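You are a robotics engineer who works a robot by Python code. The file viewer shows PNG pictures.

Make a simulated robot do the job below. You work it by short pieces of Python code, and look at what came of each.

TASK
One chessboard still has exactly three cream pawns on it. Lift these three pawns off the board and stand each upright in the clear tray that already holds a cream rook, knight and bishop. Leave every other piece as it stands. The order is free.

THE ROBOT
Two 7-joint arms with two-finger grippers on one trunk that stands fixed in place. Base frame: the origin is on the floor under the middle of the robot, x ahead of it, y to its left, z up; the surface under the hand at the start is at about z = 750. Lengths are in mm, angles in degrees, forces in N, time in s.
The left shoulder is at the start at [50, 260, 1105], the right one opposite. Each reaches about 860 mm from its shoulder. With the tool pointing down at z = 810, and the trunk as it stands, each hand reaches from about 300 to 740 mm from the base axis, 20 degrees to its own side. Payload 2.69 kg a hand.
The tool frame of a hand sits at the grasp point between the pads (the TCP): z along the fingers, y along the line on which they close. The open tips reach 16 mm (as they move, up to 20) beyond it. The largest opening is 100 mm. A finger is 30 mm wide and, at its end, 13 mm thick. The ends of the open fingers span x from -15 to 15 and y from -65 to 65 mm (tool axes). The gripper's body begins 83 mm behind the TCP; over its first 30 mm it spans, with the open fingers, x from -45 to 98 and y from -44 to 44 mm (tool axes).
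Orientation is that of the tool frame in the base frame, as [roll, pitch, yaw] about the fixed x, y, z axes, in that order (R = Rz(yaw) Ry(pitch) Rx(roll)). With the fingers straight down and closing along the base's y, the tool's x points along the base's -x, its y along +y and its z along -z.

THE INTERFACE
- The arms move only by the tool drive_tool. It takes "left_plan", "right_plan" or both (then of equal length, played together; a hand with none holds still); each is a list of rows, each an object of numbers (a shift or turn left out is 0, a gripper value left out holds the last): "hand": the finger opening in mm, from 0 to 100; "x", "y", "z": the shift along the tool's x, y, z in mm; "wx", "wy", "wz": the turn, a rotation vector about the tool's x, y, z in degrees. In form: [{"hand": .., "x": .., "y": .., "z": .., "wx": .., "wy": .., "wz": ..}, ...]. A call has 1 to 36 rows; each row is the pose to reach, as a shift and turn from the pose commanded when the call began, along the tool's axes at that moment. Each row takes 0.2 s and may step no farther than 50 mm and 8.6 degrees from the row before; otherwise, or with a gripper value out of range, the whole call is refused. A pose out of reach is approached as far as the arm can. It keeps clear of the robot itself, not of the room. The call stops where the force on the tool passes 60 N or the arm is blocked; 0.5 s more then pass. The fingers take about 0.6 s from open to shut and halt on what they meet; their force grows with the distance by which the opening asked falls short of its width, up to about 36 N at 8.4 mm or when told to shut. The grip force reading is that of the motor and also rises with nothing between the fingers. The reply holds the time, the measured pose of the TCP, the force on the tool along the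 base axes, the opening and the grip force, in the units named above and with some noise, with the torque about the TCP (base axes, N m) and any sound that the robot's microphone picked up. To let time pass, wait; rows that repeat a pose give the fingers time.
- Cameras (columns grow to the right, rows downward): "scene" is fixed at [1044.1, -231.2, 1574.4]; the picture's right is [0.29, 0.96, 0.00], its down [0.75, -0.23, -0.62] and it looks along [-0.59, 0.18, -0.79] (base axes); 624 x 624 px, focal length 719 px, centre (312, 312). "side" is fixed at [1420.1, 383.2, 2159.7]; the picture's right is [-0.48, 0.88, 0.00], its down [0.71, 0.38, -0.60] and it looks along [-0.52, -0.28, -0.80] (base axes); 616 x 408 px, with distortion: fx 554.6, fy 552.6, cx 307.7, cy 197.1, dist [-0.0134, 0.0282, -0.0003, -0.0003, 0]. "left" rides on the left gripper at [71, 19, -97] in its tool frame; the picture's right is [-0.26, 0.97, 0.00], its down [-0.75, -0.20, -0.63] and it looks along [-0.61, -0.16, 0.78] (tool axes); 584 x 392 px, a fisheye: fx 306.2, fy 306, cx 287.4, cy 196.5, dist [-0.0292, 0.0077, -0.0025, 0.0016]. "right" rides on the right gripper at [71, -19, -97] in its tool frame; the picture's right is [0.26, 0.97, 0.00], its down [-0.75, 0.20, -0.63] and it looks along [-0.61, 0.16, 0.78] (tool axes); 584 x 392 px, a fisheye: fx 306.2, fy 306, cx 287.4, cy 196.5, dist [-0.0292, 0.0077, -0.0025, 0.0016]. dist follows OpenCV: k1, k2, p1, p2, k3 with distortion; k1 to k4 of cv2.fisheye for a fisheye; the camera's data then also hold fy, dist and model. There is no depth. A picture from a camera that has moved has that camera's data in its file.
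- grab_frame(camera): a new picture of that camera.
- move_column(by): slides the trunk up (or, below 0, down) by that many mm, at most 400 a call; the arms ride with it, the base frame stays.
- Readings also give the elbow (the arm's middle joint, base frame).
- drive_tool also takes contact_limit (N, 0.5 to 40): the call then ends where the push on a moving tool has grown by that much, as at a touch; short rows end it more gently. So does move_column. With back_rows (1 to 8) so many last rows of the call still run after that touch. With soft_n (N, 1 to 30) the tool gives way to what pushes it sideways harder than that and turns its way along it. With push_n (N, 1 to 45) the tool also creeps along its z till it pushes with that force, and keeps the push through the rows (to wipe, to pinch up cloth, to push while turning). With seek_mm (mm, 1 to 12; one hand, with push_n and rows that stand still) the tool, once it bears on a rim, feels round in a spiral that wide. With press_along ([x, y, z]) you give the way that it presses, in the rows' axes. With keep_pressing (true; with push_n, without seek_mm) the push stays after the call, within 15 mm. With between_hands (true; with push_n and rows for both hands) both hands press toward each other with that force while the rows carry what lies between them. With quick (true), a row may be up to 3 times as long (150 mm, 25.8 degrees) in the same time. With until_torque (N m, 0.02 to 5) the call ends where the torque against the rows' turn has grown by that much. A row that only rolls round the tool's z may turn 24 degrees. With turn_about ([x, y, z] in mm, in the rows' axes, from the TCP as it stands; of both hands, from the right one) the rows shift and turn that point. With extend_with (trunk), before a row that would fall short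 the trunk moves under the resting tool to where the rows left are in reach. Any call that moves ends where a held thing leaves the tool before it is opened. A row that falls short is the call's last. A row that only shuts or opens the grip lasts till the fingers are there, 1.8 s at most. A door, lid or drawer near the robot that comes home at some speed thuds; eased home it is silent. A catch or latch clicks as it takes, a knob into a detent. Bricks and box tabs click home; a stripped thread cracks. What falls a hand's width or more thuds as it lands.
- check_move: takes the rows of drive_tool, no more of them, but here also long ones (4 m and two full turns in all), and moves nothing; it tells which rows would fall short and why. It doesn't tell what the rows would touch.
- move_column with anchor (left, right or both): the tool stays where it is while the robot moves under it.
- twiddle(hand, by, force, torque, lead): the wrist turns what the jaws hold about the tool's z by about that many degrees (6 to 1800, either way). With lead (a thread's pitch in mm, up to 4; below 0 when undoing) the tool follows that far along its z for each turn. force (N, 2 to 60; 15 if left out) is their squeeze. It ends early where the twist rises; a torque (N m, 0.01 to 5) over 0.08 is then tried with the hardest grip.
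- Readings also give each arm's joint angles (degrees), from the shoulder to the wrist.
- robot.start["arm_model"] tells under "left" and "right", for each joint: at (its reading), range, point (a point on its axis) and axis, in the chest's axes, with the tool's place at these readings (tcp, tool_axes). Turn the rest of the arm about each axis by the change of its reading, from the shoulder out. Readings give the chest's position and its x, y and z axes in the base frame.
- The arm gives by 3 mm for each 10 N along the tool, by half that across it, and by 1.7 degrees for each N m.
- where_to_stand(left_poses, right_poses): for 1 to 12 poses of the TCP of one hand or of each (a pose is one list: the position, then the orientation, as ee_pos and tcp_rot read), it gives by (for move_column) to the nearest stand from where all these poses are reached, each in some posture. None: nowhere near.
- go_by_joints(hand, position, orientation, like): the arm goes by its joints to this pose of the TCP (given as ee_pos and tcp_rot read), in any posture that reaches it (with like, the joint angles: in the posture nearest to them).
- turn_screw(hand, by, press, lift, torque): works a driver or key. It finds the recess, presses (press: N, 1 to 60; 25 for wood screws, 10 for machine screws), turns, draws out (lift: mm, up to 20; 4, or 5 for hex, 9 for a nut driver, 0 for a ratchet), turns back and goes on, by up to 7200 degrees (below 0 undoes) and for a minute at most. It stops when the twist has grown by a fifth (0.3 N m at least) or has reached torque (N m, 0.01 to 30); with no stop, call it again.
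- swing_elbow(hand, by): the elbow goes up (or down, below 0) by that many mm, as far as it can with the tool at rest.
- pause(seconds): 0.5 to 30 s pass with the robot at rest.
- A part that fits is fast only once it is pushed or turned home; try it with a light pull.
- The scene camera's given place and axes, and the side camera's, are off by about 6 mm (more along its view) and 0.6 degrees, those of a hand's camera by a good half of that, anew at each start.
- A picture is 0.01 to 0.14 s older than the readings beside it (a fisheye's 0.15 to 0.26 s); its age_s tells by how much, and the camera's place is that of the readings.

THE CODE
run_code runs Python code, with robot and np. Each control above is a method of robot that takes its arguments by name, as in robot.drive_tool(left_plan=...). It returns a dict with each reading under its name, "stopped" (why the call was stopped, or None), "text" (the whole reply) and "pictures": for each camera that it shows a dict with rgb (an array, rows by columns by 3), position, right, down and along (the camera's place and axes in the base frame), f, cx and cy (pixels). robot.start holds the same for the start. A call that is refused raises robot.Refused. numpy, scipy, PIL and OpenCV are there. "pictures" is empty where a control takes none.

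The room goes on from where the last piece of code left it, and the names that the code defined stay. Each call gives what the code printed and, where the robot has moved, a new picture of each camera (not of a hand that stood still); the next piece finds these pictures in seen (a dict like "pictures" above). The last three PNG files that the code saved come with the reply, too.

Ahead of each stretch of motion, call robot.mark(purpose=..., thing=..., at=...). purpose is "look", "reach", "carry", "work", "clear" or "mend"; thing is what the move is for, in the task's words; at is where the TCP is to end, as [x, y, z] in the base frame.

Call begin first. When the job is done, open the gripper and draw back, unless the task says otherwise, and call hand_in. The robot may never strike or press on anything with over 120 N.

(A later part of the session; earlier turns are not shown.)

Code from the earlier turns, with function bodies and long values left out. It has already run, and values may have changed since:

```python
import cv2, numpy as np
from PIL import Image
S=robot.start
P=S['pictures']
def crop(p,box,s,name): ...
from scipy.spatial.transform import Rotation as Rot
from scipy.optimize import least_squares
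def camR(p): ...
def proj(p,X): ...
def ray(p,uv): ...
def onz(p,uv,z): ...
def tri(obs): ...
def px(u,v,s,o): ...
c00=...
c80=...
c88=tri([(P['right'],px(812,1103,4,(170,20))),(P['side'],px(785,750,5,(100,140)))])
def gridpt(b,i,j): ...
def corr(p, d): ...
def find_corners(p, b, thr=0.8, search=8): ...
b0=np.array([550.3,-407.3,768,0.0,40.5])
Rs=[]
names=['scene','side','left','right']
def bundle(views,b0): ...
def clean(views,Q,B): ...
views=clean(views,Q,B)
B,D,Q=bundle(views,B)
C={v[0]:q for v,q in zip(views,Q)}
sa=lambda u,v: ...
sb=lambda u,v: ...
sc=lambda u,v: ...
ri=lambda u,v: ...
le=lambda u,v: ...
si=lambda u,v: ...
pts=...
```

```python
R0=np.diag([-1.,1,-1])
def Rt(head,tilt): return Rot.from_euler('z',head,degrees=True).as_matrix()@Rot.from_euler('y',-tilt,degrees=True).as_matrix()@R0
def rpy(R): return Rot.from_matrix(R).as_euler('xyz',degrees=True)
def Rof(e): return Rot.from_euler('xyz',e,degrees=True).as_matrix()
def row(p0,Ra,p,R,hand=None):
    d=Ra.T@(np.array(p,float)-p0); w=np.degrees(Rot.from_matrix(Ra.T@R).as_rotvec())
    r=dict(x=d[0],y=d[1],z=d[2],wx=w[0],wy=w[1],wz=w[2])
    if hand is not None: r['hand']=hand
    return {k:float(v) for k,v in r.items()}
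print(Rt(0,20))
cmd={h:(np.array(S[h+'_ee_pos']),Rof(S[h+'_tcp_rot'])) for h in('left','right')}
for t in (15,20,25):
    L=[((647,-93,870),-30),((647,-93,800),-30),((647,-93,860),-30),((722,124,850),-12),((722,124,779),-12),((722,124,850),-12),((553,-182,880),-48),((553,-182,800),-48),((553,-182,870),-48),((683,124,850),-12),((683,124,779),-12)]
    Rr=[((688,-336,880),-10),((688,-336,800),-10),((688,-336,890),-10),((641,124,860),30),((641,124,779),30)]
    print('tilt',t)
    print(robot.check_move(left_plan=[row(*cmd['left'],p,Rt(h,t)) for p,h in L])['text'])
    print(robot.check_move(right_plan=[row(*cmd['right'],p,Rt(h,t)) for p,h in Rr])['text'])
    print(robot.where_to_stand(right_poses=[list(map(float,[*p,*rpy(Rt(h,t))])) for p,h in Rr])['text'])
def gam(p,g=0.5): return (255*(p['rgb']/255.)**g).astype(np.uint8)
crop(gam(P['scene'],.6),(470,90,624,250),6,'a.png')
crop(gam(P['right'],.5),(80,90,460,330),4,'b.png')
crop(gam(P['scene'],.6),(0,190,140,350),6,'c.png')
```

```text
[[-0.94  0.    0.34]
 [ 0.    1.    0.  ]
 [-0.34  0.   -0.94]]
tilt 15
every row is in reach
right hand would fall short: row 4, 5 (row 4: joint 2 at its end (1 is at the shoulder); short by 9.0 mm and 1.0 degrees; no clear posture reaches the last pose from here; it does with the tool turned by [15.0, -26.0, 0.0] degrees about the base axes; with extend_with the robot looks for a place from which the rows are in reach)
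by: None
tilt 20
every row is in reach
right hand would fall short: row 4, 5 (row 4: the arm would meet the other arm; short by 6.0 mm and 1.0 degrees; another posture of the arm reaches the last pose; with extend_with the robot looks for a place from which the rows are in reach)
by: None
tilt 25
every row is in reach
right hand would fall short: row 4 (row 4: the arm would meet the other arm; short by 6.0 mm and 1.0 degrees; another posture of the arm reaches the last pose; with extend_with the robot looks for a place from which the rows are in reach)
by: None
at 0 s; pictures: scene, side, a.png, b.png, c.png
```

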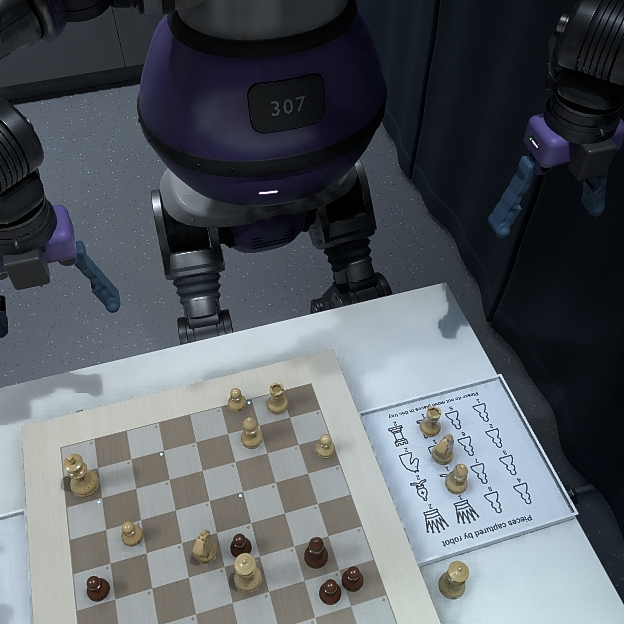

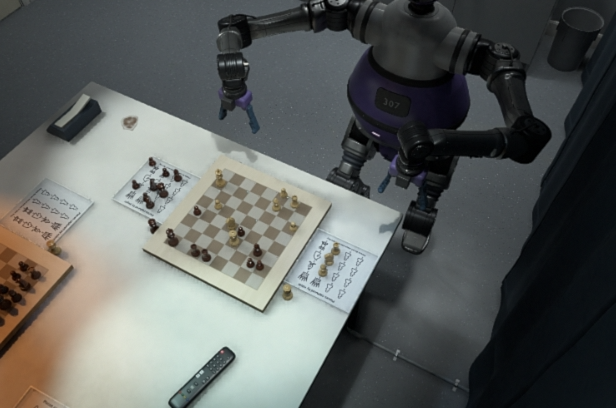

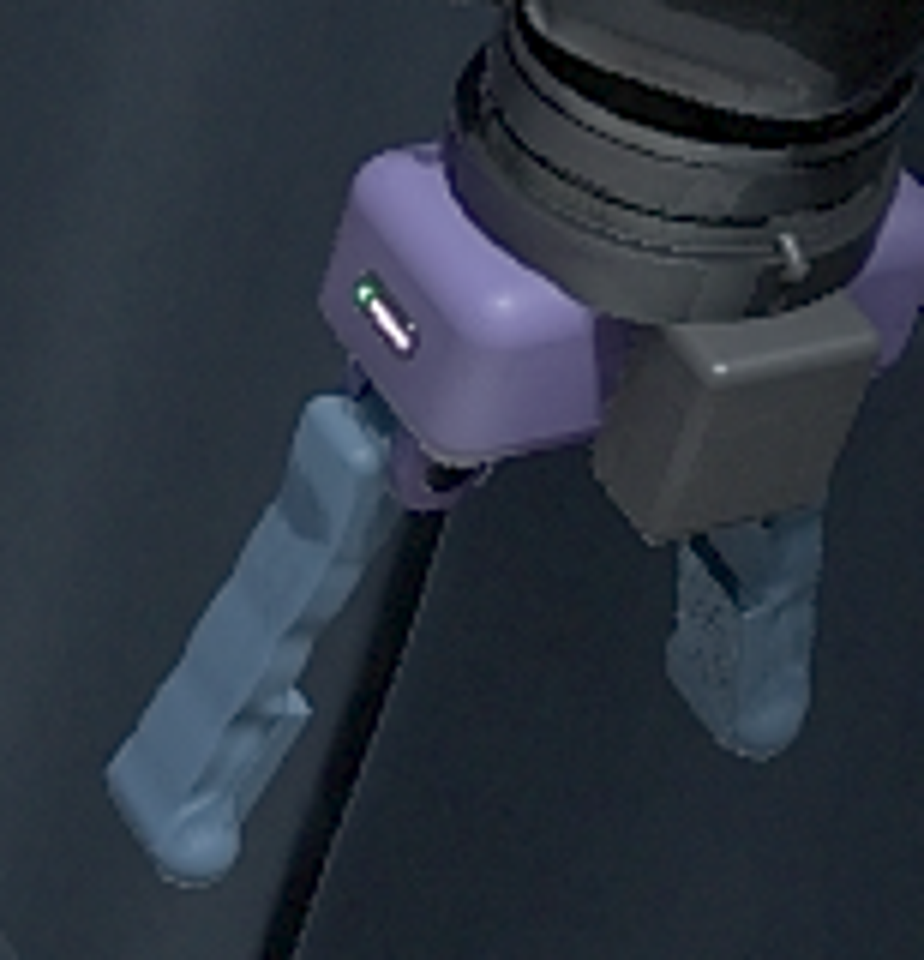

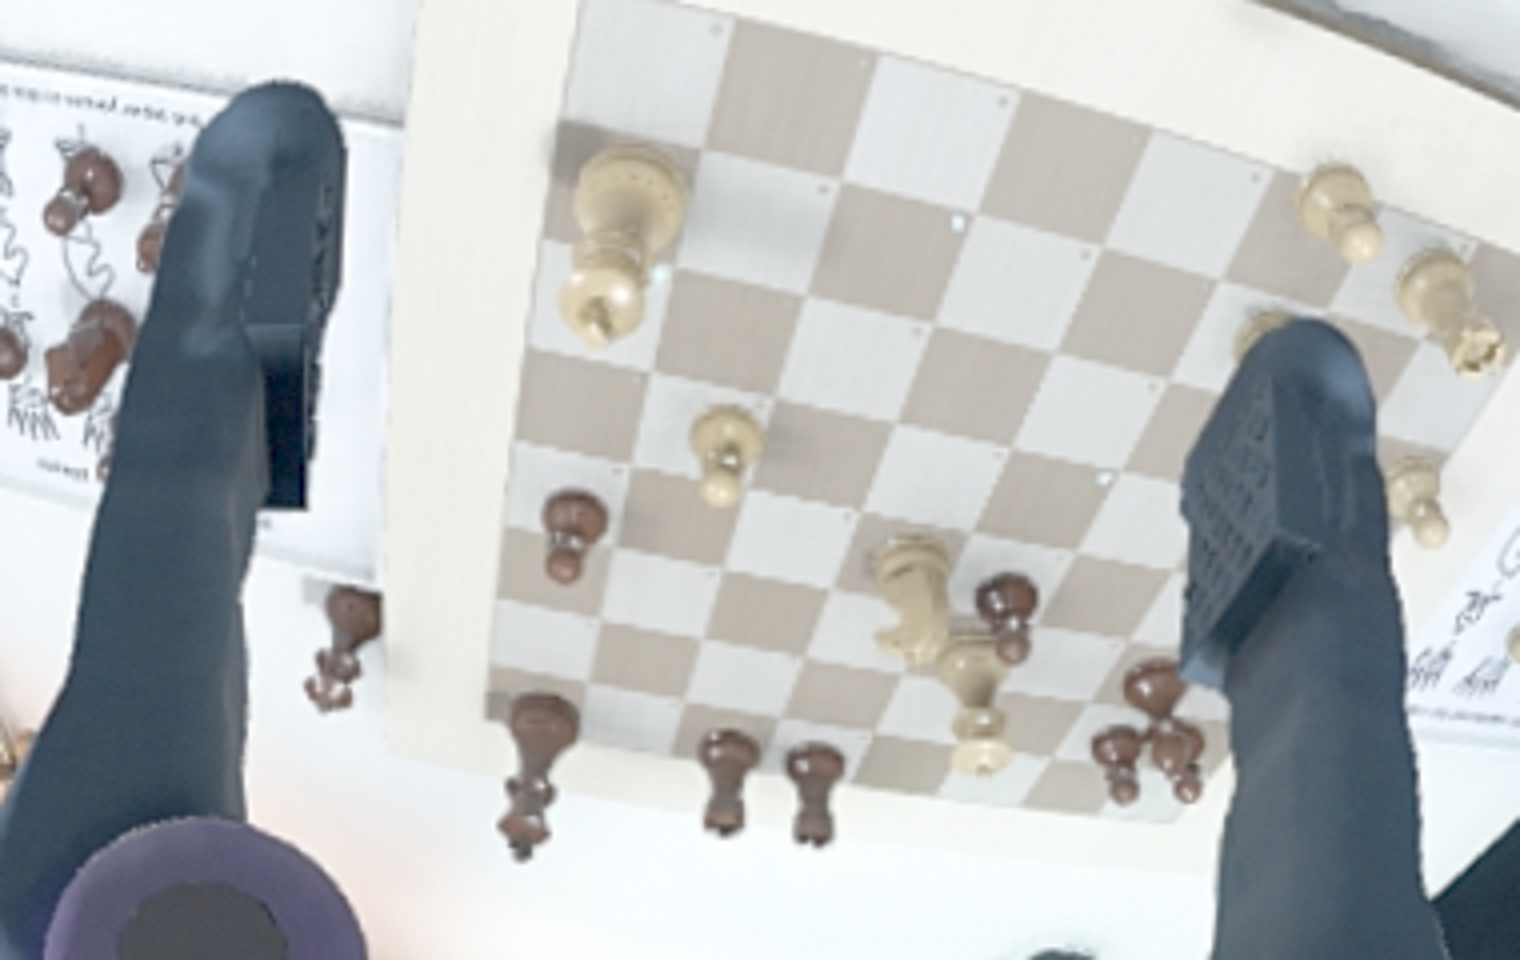

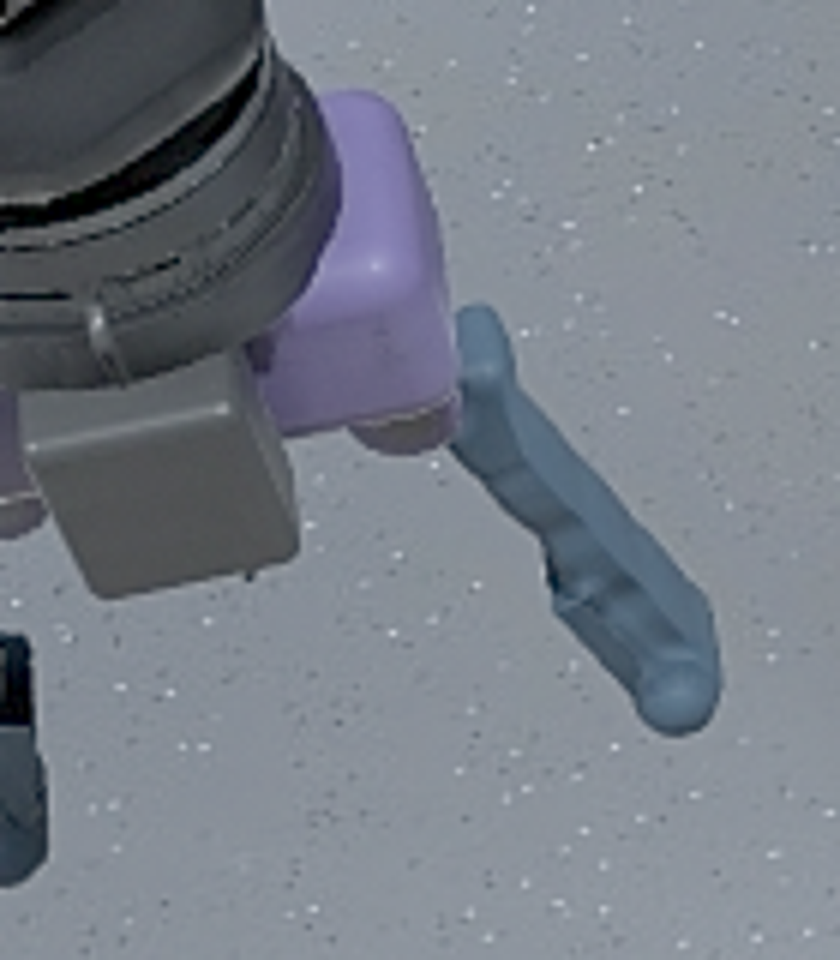

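```python
AM=S['arm_model']
def fk(h,q,chest=np.array([0,0,1104.5])):
    m=AM[h];T=np.eye(4);pts=[]
    for k in range(7):
        a=np.array(m['axis'][k]);a=a/np.linalg.norm(a);p=np.array(m['point'][k])
        pts.append(T[:3,:3]@p+T[:3,3]+chest)
        R=Rot.from_rotvec(a*np.radians(q[k]-m['at'][k])).as_matrix()
        E=np.eye(4);E[:3,:3]=R;E[:3,3]=p-R@p;T=T@E
    return T[:3,:3]@np.array(m['tcp'])+T[:3,3]+chest,T[:3,:3]@np.array(m['tool_axes']).T,np.array(pts)
def ik(h,p,R,q0=None):
    m=AM[h];rg=np.array(m['range']);q0=np.array(m['at'] if q0 is None else q0)
    def f(q):
        a,b,_=fk(h,q);return np.r_[a-p,5*np.degrees(Rot.from_matrix(b.T@R).as_rotvec()),0.01*(q-q0)]
    r=least_squares(f,np.clip(q0,rg[:,0]+.1,rg[:,1]-.1),bounds=(rg[:,0],rg[:,1]));return r.x,np.linalg.norm(r.fun[:6])
for t in (18,20,23,25):
  for hd in (30,40):
    for z in (835,779):
        q,e=ik('right',np.array([641,124,z]),Rt(hd,t));print(t,hd,z,q,round(e,1),fk('right',q)[2][3])
for t in (10,12,15):
    for p,hd in [((647,-93,799),-30),((553,-182,799),-48),((723,124,778),-12)]:
        q,e=ik('left',np.array(p),Rt(hd,t));print('L',t,p,q,round(e,1),fk('left',q)[2][3])
```

```text
18 30 835 [  79.01  -22.68  -76.02   21.8  -115.1    69.75 -165.36] 0.0 [ 342.5  -114.89 1052.67]
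18 30 779 [  76.17  -23.    -89.84   19.24 -104.12   61.73 -165.42] 6.1 [ 337.4  -112.66 1033.87]
18 40 835 [  84.25  -18.53  -97.73   28.11  -90.14   64.07 -172.  ] 5.5 [ 354.79 -136.34 1071.15]
18 40 779 [  79.3   -19.38 -101.99   26.01  -90.08   58.35 -172.  ] 11.6 [ 348.75 -132.03 1043.89]
20 30 835 [  77.85  -19.28  -76.59   28.9  -116.92   69.13 -161.6 ] 0.0 [ 349.23 -132.7  1044.88]
20 30 779 [  75.73  -23.    -89.07   19.37 -105.76   60.31 -165.  ] 0.9 [ 336.92 -112.66 1031.93]
20 40 835 [  83.82  -17.82  -96.8    29.04  -91.35   62.61 -172.  ] 0.6 [ 356.06 -140.13 1069.04]
20 40 779 [  79.17  -18.81 -102.15   26.75  -90.14   56.54 -172.  ] 6.8 [ 349.84 -135.08 1042.91]
23 30 835 [  76.51  -15.7   -77.14   36.37 -119.53   67.67 -157.47] 0.0 [ 354.86 -151.98 1036.  ]
23 30 779 [  72.12  -18.68  -78.94   28.72 -120.34   61.19 -160.49] 0.0 [ 342.72 -135.71 1014.14]
23 40 835 [  76.2   -14.74  -75.56   35.99 -116.15   66.76 -170.05] 0.0 [ 356.35 -157.34 1034.45]
23 40 779 [  76.66  -17.41  -94.06   28.28  -99.28   56.   -172.  ] 0.1 [ 350.26 -142.23 1031.89]
25 30 835 [  75.72  -13.78  -77.41   40.34 -121.31   66.56 -155.15] 0.0 [ 357.17 -162.43 1030.85]
25 30 779 [  71.28  -16.31  -79.37   33.56 -122.43   60.23 -157.55] 0.0 [ 345.94 -148.47 1008.18]
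25 40 835 [  75.35  -12.72  -75.76   39.98 -117.52   65.4  -167.98] 0.0 [ 358.56 -168.44 1028.97]
25 40 779 [  71.    -15.3   -77.45   33.11 -118.36   59.23 -171.1 ] 0.0 [ 347.53 -154.11 1006.71]
L 10 (647, -93, 799) [  79.45  -23.    -89.99   14.44  -98.01   70.25 -171.72] 13.4 [ 340.96  112.66 1050.38]
L 10 (553, -182, 799) [  77.68  -23.    -90.     34.62 -102.35   72.63 -169.39] 8.7 [ 339.14  112.66 1041.39]
L 10 (723, 124, 778) [  79.49   -3.98  -95.27   14.92  -90.08   67.61 -172.  ] 11.0 [ 371.99  217.24 1042.94]
L 12 (647, -93, 799) [  79.27  -23.    -89.99   14.5   -98.42   68.76 -171.55] 7.9 [ 340.79  112.66 1049.45]
L 12 (553, -182, 799) [  77.48  -23.    -90.01   34.72 -102.9    71.2  -169.16] 3.1 [ 338.92  112.66 1040.39]
L 12 (723, 124, 778) [  79.34   -3.8   -95.36   15.16  -90.18   66.04 -172.  ] 5.5 [ 371.96  218.26 1042.07]
L 15 (647, -93, 799) [  78.82  -22.45  -89.05   15.71 -100.3    66.66 -170.67] 0.0 [ 341.79  115.54 1047.19]
L 15 (553, -182, 799) [  77.55  -20.85  -91.15   38.94 -103.38   68.43 -166.64] 0.0 [ 344.11  123.89 1039.18]
L 15 (723, 124, 778) [  77.8    -0.8   -87.22   21.05 -100.08   64.94 -168.92] 0.0 [ 372.46  235.43 1035.84]
at 0 s; pictures: none, as the robot has not moved
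```

```python
from scipy.spatial.transform import Slerp
def rounded(pts,rad):
    pts=[np.array(p,float) for p in pts];out=[pts[0]]
    for k in range(1,len(pts)-1):
        a,b,c=pts[k-1:k+2];la,lc=np.linalg.norm(a-b),np.linalg.norm(c-b)
        ra=min(rad,la*(.5));rc=min(rad,lc*(.5))
        s=b+(a-b)/la*ra;e=b+(c-b)/lc*rc
        out+=[(1-t)**2*s+2*t*(1-t)*b+t*t*e for t in np.linspace(0,1,15)]
    out.append(pts[-1]);return np.array(out)
def plan(h,way,R1,n,hand=None,rad=35,rot=(0,1),hs=(0,1)):
    p0,Ra=cmd[h];path=rounded([p0]+list(way),rad)
    s=np.r_[0,np.cumsum(np.linalg.norm(np.diff(path,axis=0),axis=1))];L=s[-1]
    sl=Slerp([0,1],Rot.from_matrix([Ra,R1]));rows=[];poses=[]
    for k in range(1,n+1):
        t=k/n;u=t*t*(3-2*t)
        p=np.array([np.interp(u*L,s,path[:,i]) for i in range(3)])
        R=sl(np.clip((u-rot[0])/(rot[1]-rot[0]),0,1)).as_matrix()
        g=None if hand is None else hand[0]+(hand[1]-hand[0])*np.clip((u-hs[0])/(hs[1]-hs[0]),0,1)
        rows.append(row(p0,Ra,p,R,g));poses.append((p,R))
    return rows,poses
last={}
def show(r,h):
    print(h,'stopped:',r['stopped'],'t',r['t'],{k[len(h)+1:]:r[k] for k in r if k.startswith(h+'_')},r.get('chest position'))
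def go(h,way,R1=None,n=10,hand=None,rad=35,rot=(0,1),hs=(0,1),**kw):
    R1=cmd[h][1] if R1 is None else R1
    rows,poses=plan(h,way,R1,n,hand,rad,rot,hs)
    r=robot.drive_tool(**{h+'_plan':rows},**kw);last['r']=r
    cmd[h]=poses[-1] if r['stopped'] is None else (np.array(r[h+'_ee_pos']),Rof(r[h+'_tcp_rot']))
    show(r,h);return r
cmd={'left':(np.array([559.5,188.7,1022.6]),R0),'right':(np.array([508.2,-348.4,982.7]),R0)}
A=np.array([647.4,-93.5,796.4]);Bp=np.array([553,-182.4,796.5]);Cp=np.array([688.4,-335.9,796.6])
tgt=[A[0],A[1],850]
print(robot.check_move(left_plan=plan('left',[[A[0],A[1],900],tgt],Rt(-28,18),14,(100,40))[0])['text'])
robot.mark(purpose='reach',thing='cream pawn at the left edge of the board',at=[A[0],A[1],799])
r=go('left',[[A[0],A[1],900],tgt],Rt(-28,18),14,(100,40))
print(r['text'])
```

```text
every row is in reach
left stopped: None t 3.2 {'ee_pos': [647.5, -94.0, 849.0], 'tcp_rot': [-179.8, 17.8, 152.0], 'force': [0.2, 0.4, -0.2], 'torque': [0.0, -0.04, 0.02], 'gripper_width': 39.5, 'grasp_force': 0.1, 'joint angles': [83.1, -14.5, -88.1, 32.9, -102.8, 69.6, -159.3], 'elbow': [364.0, 157.9, 1067.8]} [-0.1, 0.7, 1104.7]
t: 3.2
left_ee_pos: [647.5, -94.0, 849.0]
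left_tcp_rot: [-179.8, 17.8, 152.0]
left_force: [0.2, 0.4, -0.2]
left_torque: [0.0, -0.04, 0.02]
left_gripper_width: 39.5
left_grasp_force: 0.1
left_joint angles: [83.1, -14.5, -88.1, 32.9, -102.8, 69.6, -159.3]
left_elbow: [364.0, 157.9, 1067.8]
right_ee_pos: [508.1, -348.6, 982.4]
right_tcp_rot: [-179.9, 0.0, -180.0]
right_force: [0.4, 0.5, -0.3]
right_torque: [-0.01, -0.02, -0.01]
right_gripper_width: 100.2
right_grasp_force: 0.0
right_joint angles: [77.9, 53.0, -58.7, 93.6, -96.3, 111.9, -142.6]
right_elbow: [260.4, -511.3, 1071.4]
left joints allow a turn about the tool's z of: [10.0, -330.0]
trunk travel left (down, up): [-163.0, 160.0]
chest position: [-0.1, 0.7, 1104.7]
chest axes: [[1.0, 0.0, 0.0], [0.0, 1.0, 0.0002], [0.0, -0.0002, 1.0]]
at 3 s; pictures: scene, left, side
```

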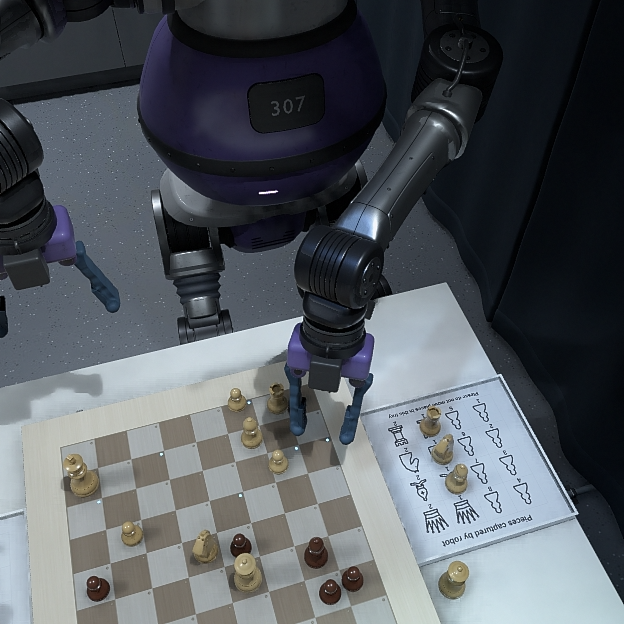

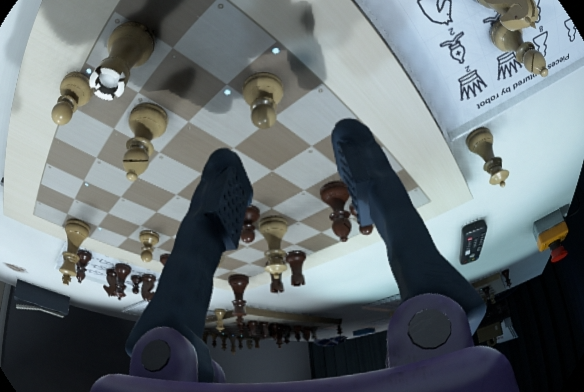

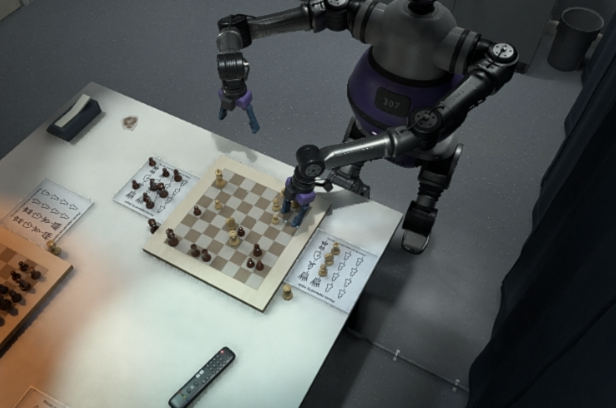

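```python
P1=dict(seen)
import time
time.sleep(1.0)
P2={k:robot.grab_frame(camera=k)['pictures'][k] for k in ('scene','left','right','side')}
q=corr(P2['left'],D['left'])
c,Rc=find_corners(q,B,0.88,8);print(len(c))
views.append(('left',P2['left'],c))
B,D,Q=bundle(views,B);views=clean(views,Q,B);B,D,Q=bundle(views,B)
ims=[np.array(Image.fromarray(p['scene']['rgb']).crop((210,370,370,500)).resize((640,520),Image.BICUBIC)) for p in (P,P1,P2)]
Image.fromarray(np.hstack(ims)).save('a.png')
crop(P2['left'],(200,50,400,260),6,'b.png')
d=np.abs(P['scene']['rgb'].astype(int)-P2['scene']['rgb']).clip(0,85).astype(np.uint8)*3
d2=np.abs(P1['scene']['rgb'].astype(int)-P2['scene']['rgb']).clip(0,85).astype(np.uint8)*3
Image.fromarray(np.hstack([d,d2])).save('c.png')
```

```text
18
board [ 550.87 -401.88  769.91   -0.     40.16] -0.1091611871082085 sd [1.24 1.54 1.67 0.   0.1 ]
scene [ 0.02 -1.94  7.18 -0.03 -0.29 -0.13]
side [-1.47  0.51 -1.37  0.18  0.07 -0.05]
left [-0.51 -0.13  0.43  0.37 -0.21  0.03]
right [ 2.31  0.29  1.72 -0.1   0.04  0.01]
rms [0.14, 0.16, 0.2, 0.1, 0.32]
board [ 550.77 -402.01  769.79   -0.     40.17] -0.09266341846271851 sd [1.21 1.53 1.67 0.   0.1 ]
scene [ 0.04 -2.    7.15 -0.03 -0.28 -0.12]
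side [-1.39  0.51 -1.56  0.17  0.07 -0.04]
left [-0.18 -0.24  0.58  0.36 -0.16  0.04]
right [ 2.22  0.14  1.64 -0.1   0.03  0.03]
rms [0.14, 0.16, 0.2, 0.1, 0.21]
at 3 s; pictures: a.png, b.png, c.png
```

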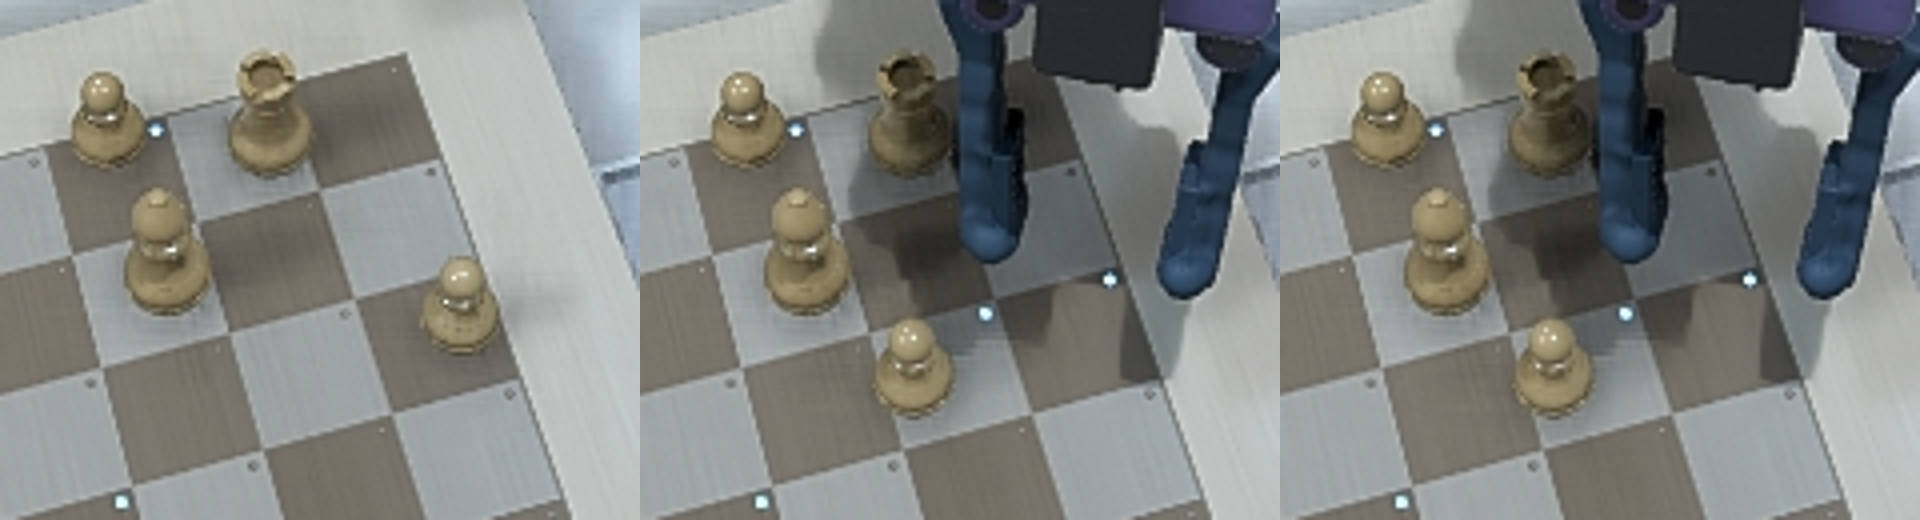

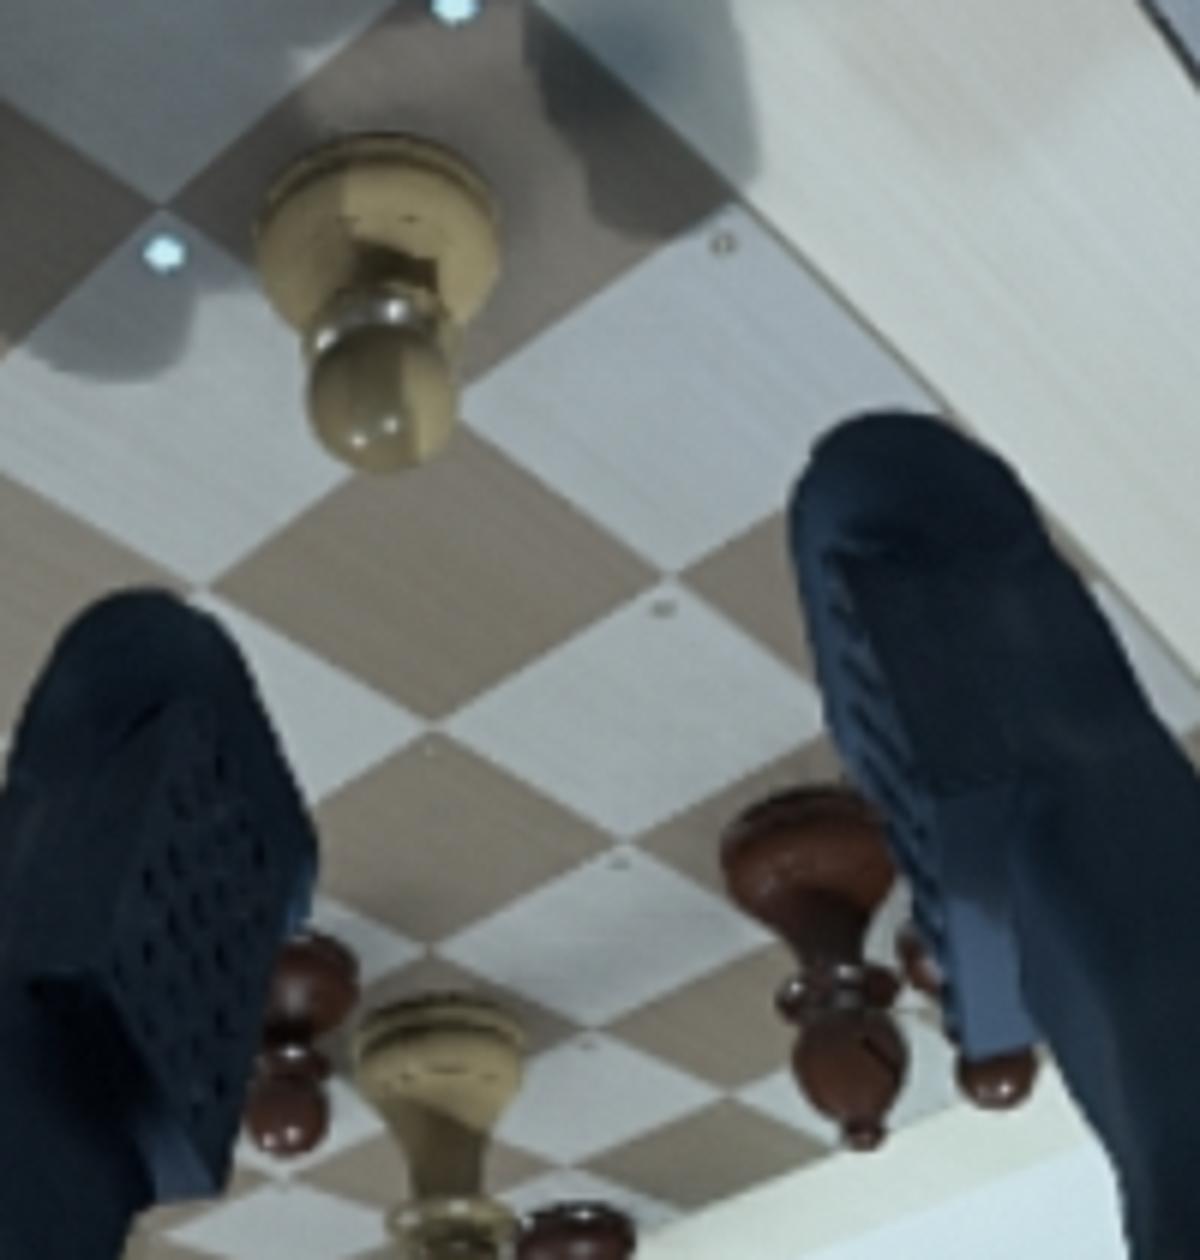

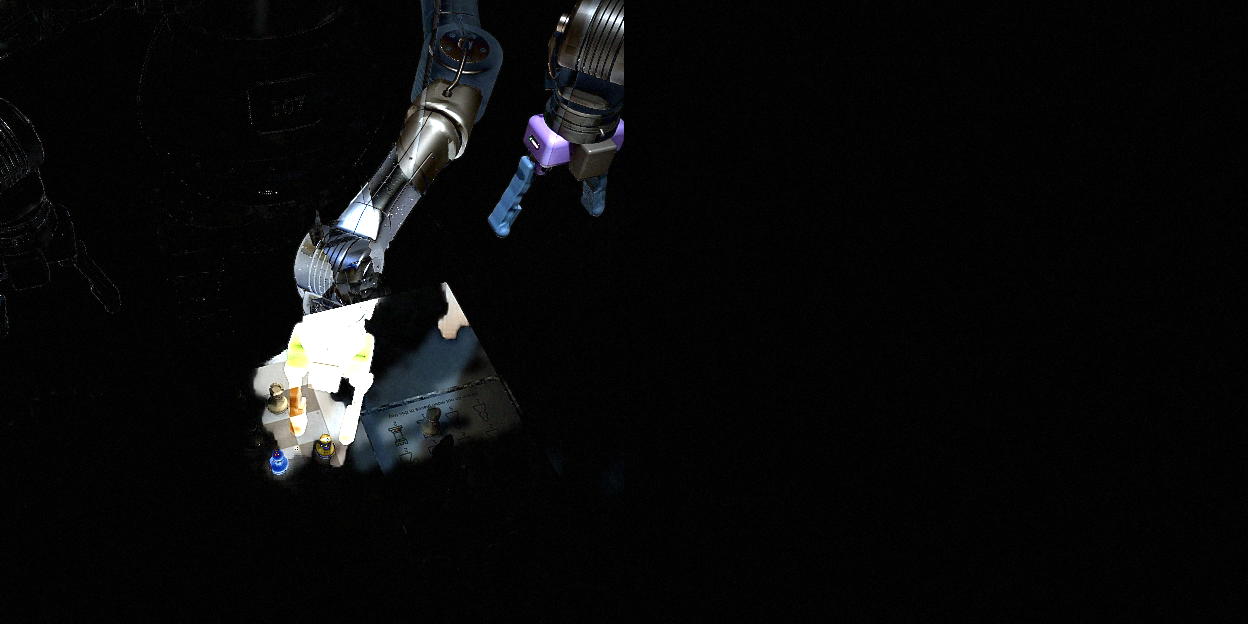

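```python
print({k:v['age_s'] for k,v in P2.items()})
r=robot.pause(seconds=1.0);show(r,'left');print([l for l in r['text'].split('\n') if 'sound' in l or 'hear' in l])
P3={k:robot.grab_frame(camera=k)['pictures'][k] for k in ('scene','left','right','side')}
views=views[:4]
q=corr(P3['left'],D['left'])
c,Rc=find_corners(q,B,0.88,8);print(len(c))
views.append(('left',P3['left'],c))
B,D,Q=bundle(views,B);views=clean(views,Q,B);B,D,Q=bundle(views,B)
ims=[np.array(Image.fromarray(p['scene']['rgb']).crop((210,370,370,500)).resize((640,520),Image.BICUBIC)) for p in (P3,P2)]
Image.fromarray(np.hstack(ims)).save('a.png')
crop(P3['left'],(40,0,300,200),5,'b.png')
```

```text
{'scene': 0.038, 'left': 0.232, 'right': 0.181, 'side': 0.052}
left stopped: None t 4.2 {'ee_pos': [647.3, -94.1, 849.3], 'tcp_rot': [-179.8, 17.8, 152.0], 'force': [0.2, 0.6, 0.3], 'mean force': [-0.3, 0.19, -0.08], 'torque': [0.04, -0.01, 0.0], 'gripper_width': 39.5, 'grasp_force': 0.1, 'joint angles': [83.1, -14.5, -88.1, 32.9, -102.8, 69.6, -159.2], 'elbow': [364.0, 157.9, 1067.8]} [-0.1, 0.8, 1104.7]
[]
18
board [ 550.08 -401.94  772.09    0.     40.06] 0.0016093887427600674 sd [1.17 1.52 1.66 0.   0.1 ]
scene [-0.2  -3.27  8.51 -0.07 -0.21 -0.05]
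side [-1.29 -0.31  1.62  0.12  0.08  0.04]
left [-1.45  0.1   0.03  0.29 -0.05 -0.02]
right [ 2.2   0.54  0.35 -0.08 -0.01  0.09]
rms [0.14, 0.16, 0.19, 0.1, 0.27]
board [ 550.09 -401.94  772.09    0.     40.06] 0.004173461569554973 sd [1.17 1.52 1.66 0.   0.1 ]
scene [-0.19 -3.28  8.5  -0.07 -0.21 -0.05]
side [-1.28 -0.31  1.61  0.12  0.08  0.05]
left [-1.43  0.08  0.07  0.29 -0.04 -0.02]
right [ 2.19  0.55  0.35 -0.08 -0.02  0.09]
rms [0.14, 0.16, 0.19, 0.1, 0.18]
at 4 s; pictures: scene, side, a.png, b.png
```

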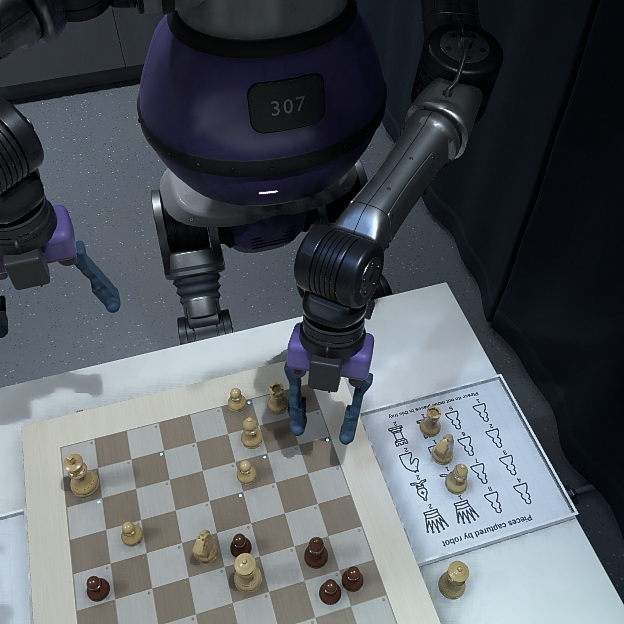

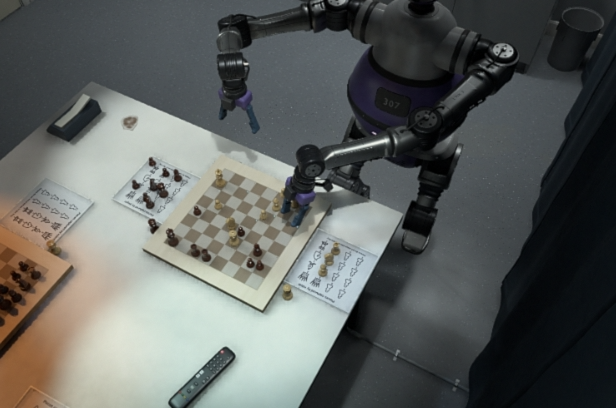

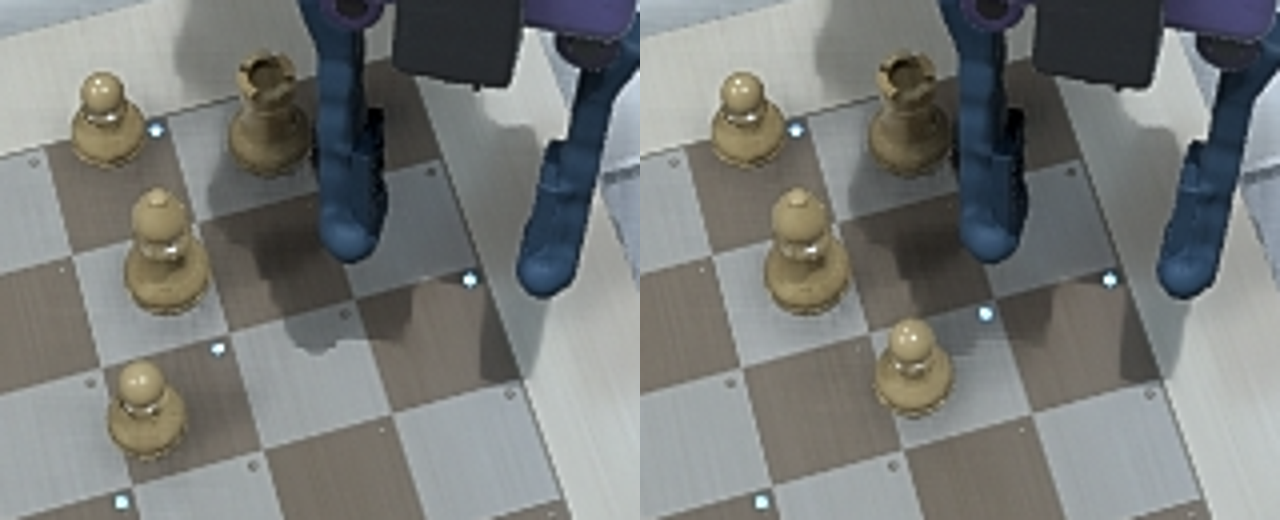

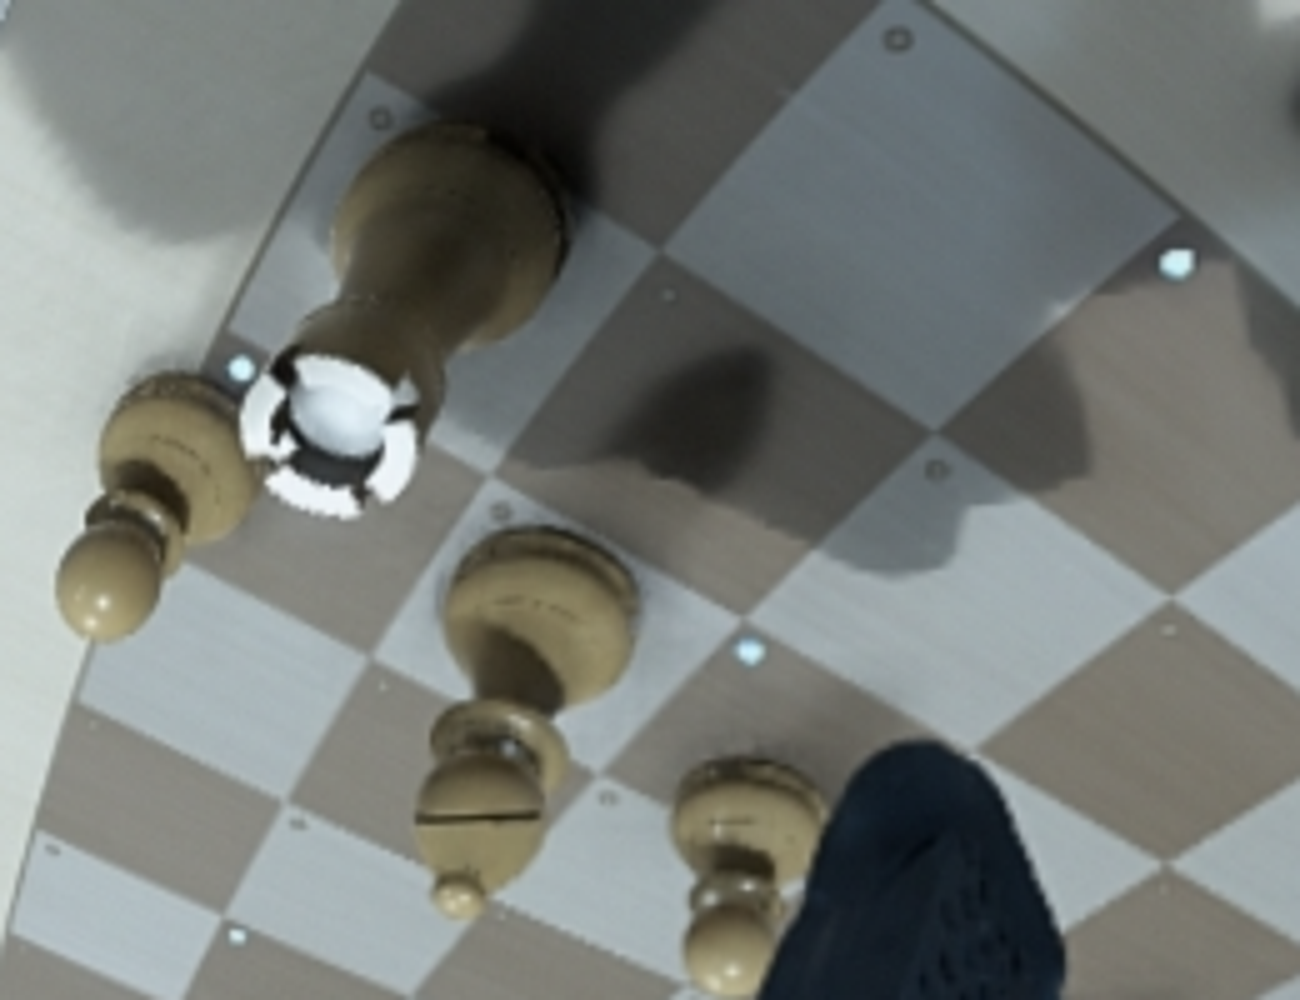

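```python
C={v[0]:q for v,q in zip(views[:4],Q[:4])}
L3=Q[4];S3=corr(P3['scene'],D['scene']);D3=corr(P3['side'],D['side']);R3=corr(P3['right'],D['right'])
l3=lambda u,v:(L3,px(u,v,5,(40,0)));s3=lambda u,v:(S3,px(u,v,4,(210,370)))
pts={'A':[s3(141,382),l3(731,950)],
'B':[sa(213,198),ri(999,522),le(205,381),si(917,250),l3(108,584)],
'C':[sb(440,486),ri(360,767),le(193,697),si(587,309)],
'rook':[sa(460,172),ri(1118,632),le(282,396),l3(330,435)],
'bishop':[sa(295,355),le(256,522),si(877,293),l3(459,897)],
'king':[sb(147,137),ri(234,614),si(591,153)],
'queen':[sb(1022,656),ri(624,1050),si(662,462)],
'dark pawn':[sb(266,760),ri(203,846),le(207,772)],
'dark pawn2':[sb(996,547),ri(652,926),le(386,734)],
'tray rook':[sc(336,208),ri(1306,850),le(805,402)],
'tray bishop':[sc(449,427),ri(1205,992),le(898,608)],
'p1':[sc(527,208),le(1034,277),si(1299,607)],
'p2':[sc(579,310),le(1067,377),si(1269,659)],
'p3':[sc(635,417),le(1099,468),si(1239,712)],
'p4':[sc(693,532),le(1128,550),si(1207,768)]}
W={}
for k,v in pts.items():
    W[k],e=tri(v);print(k,W[k],e)
def draw_pawn(p,xy,z0,s=12,half=32,prof=((0,11.3),(5.5,11.5),(18.5,6.9))):
    c=proj(p,[xy[0],xy[1],z0+15])[0];o=np.round(c-half).astype(int)
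    im=np.array(Image.fromarray(gam(p,.7)).crop((o[0],o[1],o[0]+2*half,o[1]+2*half)).resize((2*half*s,2*half*s),Image.BICUBIC))
    a=np.linspace(0,2*np.pi,40)
    def pl(X,col):
        for u in ((proj(p,X)-o+.5)*s): cv2.circle(im,(int(u[0]),int(u[1])),1,col,-1)
    for (h,r),col in zip(prof,[(255,0,0),(0,255,0),(0,0,255)]): pl(np.c_[xy[0]+r*np.cos(a),xy[1]+r*np.sin(a),z0+h+0*a],col)
    H=np.array([xy[0],xy[1],z0+27.5]);d=H-p['position'];d/=np.linalg.norm(d);e1=np.cross(d,[0,0,1]);e1/=np.linalg.norm(e1);e2=np.cross(d,e1)
    pl(H+6.5*(np.outer(np.cos(a),e1)+np.outer(np.sin(a),e2)),(255,0,255))
    return im
Image.fromarray(np.hstack([draw_pawn(L3,W['B'],B[2]),draw_pawn(L3,W['A'],B[2])])).save('a.png')
Image.fromarray(np.hstack([draw_pawn(L3,W['C'],B[2],14,20),draw_pawn(S3,W['A'],B[2],14,20),draw_pawn(D3,W['A'],B[2],14,20)])).save('b.png')
for t in (18,22,25,28):
    for hd in (-28,-20,-10):
        q,e=ik('left',W['A']+[0,0,2],Rt(hd,t),r['left_joint angles']);print('L',t,hd,q,round(e,1))
```

```text
A [ 652.11 -192.11  799.09] [ 0.4  0.3 -0.3  0.1]
B [ 552.33 -180.79  799.  ] [ 0.2  0.5  0.2 -0.2 -0.2 -0.3 -0.   0.3 -0.1  0.2]
C [ 686.99 -333.84  799.89] [-0.1  0.2  0.3 -0.  -0.3 -0.  -0.1  0. ]
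rook [ 569.01 -131.72  812.25] [-0.   0.4 -0.2  0.7 -0.2  0.  -0.3 -0.3]
bishop [ 606.67 -174.75  821.68] [ 0.4  0.5 -0.4  0.2  0.3  0.5 -0.3  0. ]
king [ 608.4  -378.31  843.74] [ 0.5  0.2 -0.2 -0.1 -0.3 -0.9]
queen [ 770.79 -220.    828.39] [ 0.   0.1 -0.  -0.   0.1 -0.2]
dark pawn [ 735.62 -377.29  799.38] [-0.3  0.1  0.5 -0.2 -0.2  0.3]
dark pawn2 [ 735.42 -219.52  798.66] [ 0.   0.2  0.2 -0.  -0.3  0. ]
tray rook [645.    49.06 791.76] [-0.3 -0.1  0.1 -0.   0.3  0.1]
tray bishop [726.87  49.62 800.05] [ 0.3 -0.  -0.  -0.3 -0.2  0.2]
p1 [641.82 124.06 750.13] [-0.2 -0.3  0.3  0.  -0.6  0.3]
p2 [681.18 123.65 750.76] [-0.2 -0.3  0.3 -0.  -0.7  0.3]
p3 [720.33 123.79 751.1 ] [-0.2 -0.3  0.3 -0.  -0.7  0.3]
p4 [759.74 123.74 750.34] [-0.1 -0.2  0.3  0.  -0.5  0.3]
L 18 -28 [  77.91  -23.    -90.     26.76 -107.09   60.51 -155.36] 49.3
L 18 -20 [  77.83  -23.    -90.     27.9  -110.     61.7  -145.61] 52.1
L 18 -10 [  77.76  -23.    -90.     29.18 -113.1    63.52 -133.86] 57.0
L 22 -28 [  77.27  -23.    -90.     27.27 -109.72   57.77 -153.85] 39.7
L 22 -20 [  77.15  -23.    -90.     28.68 -113.41   59.35 -143.6 ] 43.2
L 22 -10 [  77.04  -23.    -90.     30.26 -117.23   61.75 -131.46] 49.3
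L 25 -28 [  76.73  -23.    -90.     27.65 -111.9    55.69 -152.54] 32.6
L 25 -20 [  76.58  -23.    -90.     29.28 -116.2    57.61 -141.9 ] 36.8
L 25 -10 [  76.43  -23.    -90.     31.06 -120.56   60.49 -129.49] 43.9
L 28 -28 [  76.15  -23.    -90.     28.04 -114.3    53.59 -151.07] 25.8
L 28 -20 [  75.95  -23.    -90.     29.88 -119.22   55.89 -140.02] 30.6
L 28 -10 [  75.76  -23.    -90.     31.86 -124.09   59.3  -127.39] 38.6
at 4 s; pictures: a.png, b.png
```

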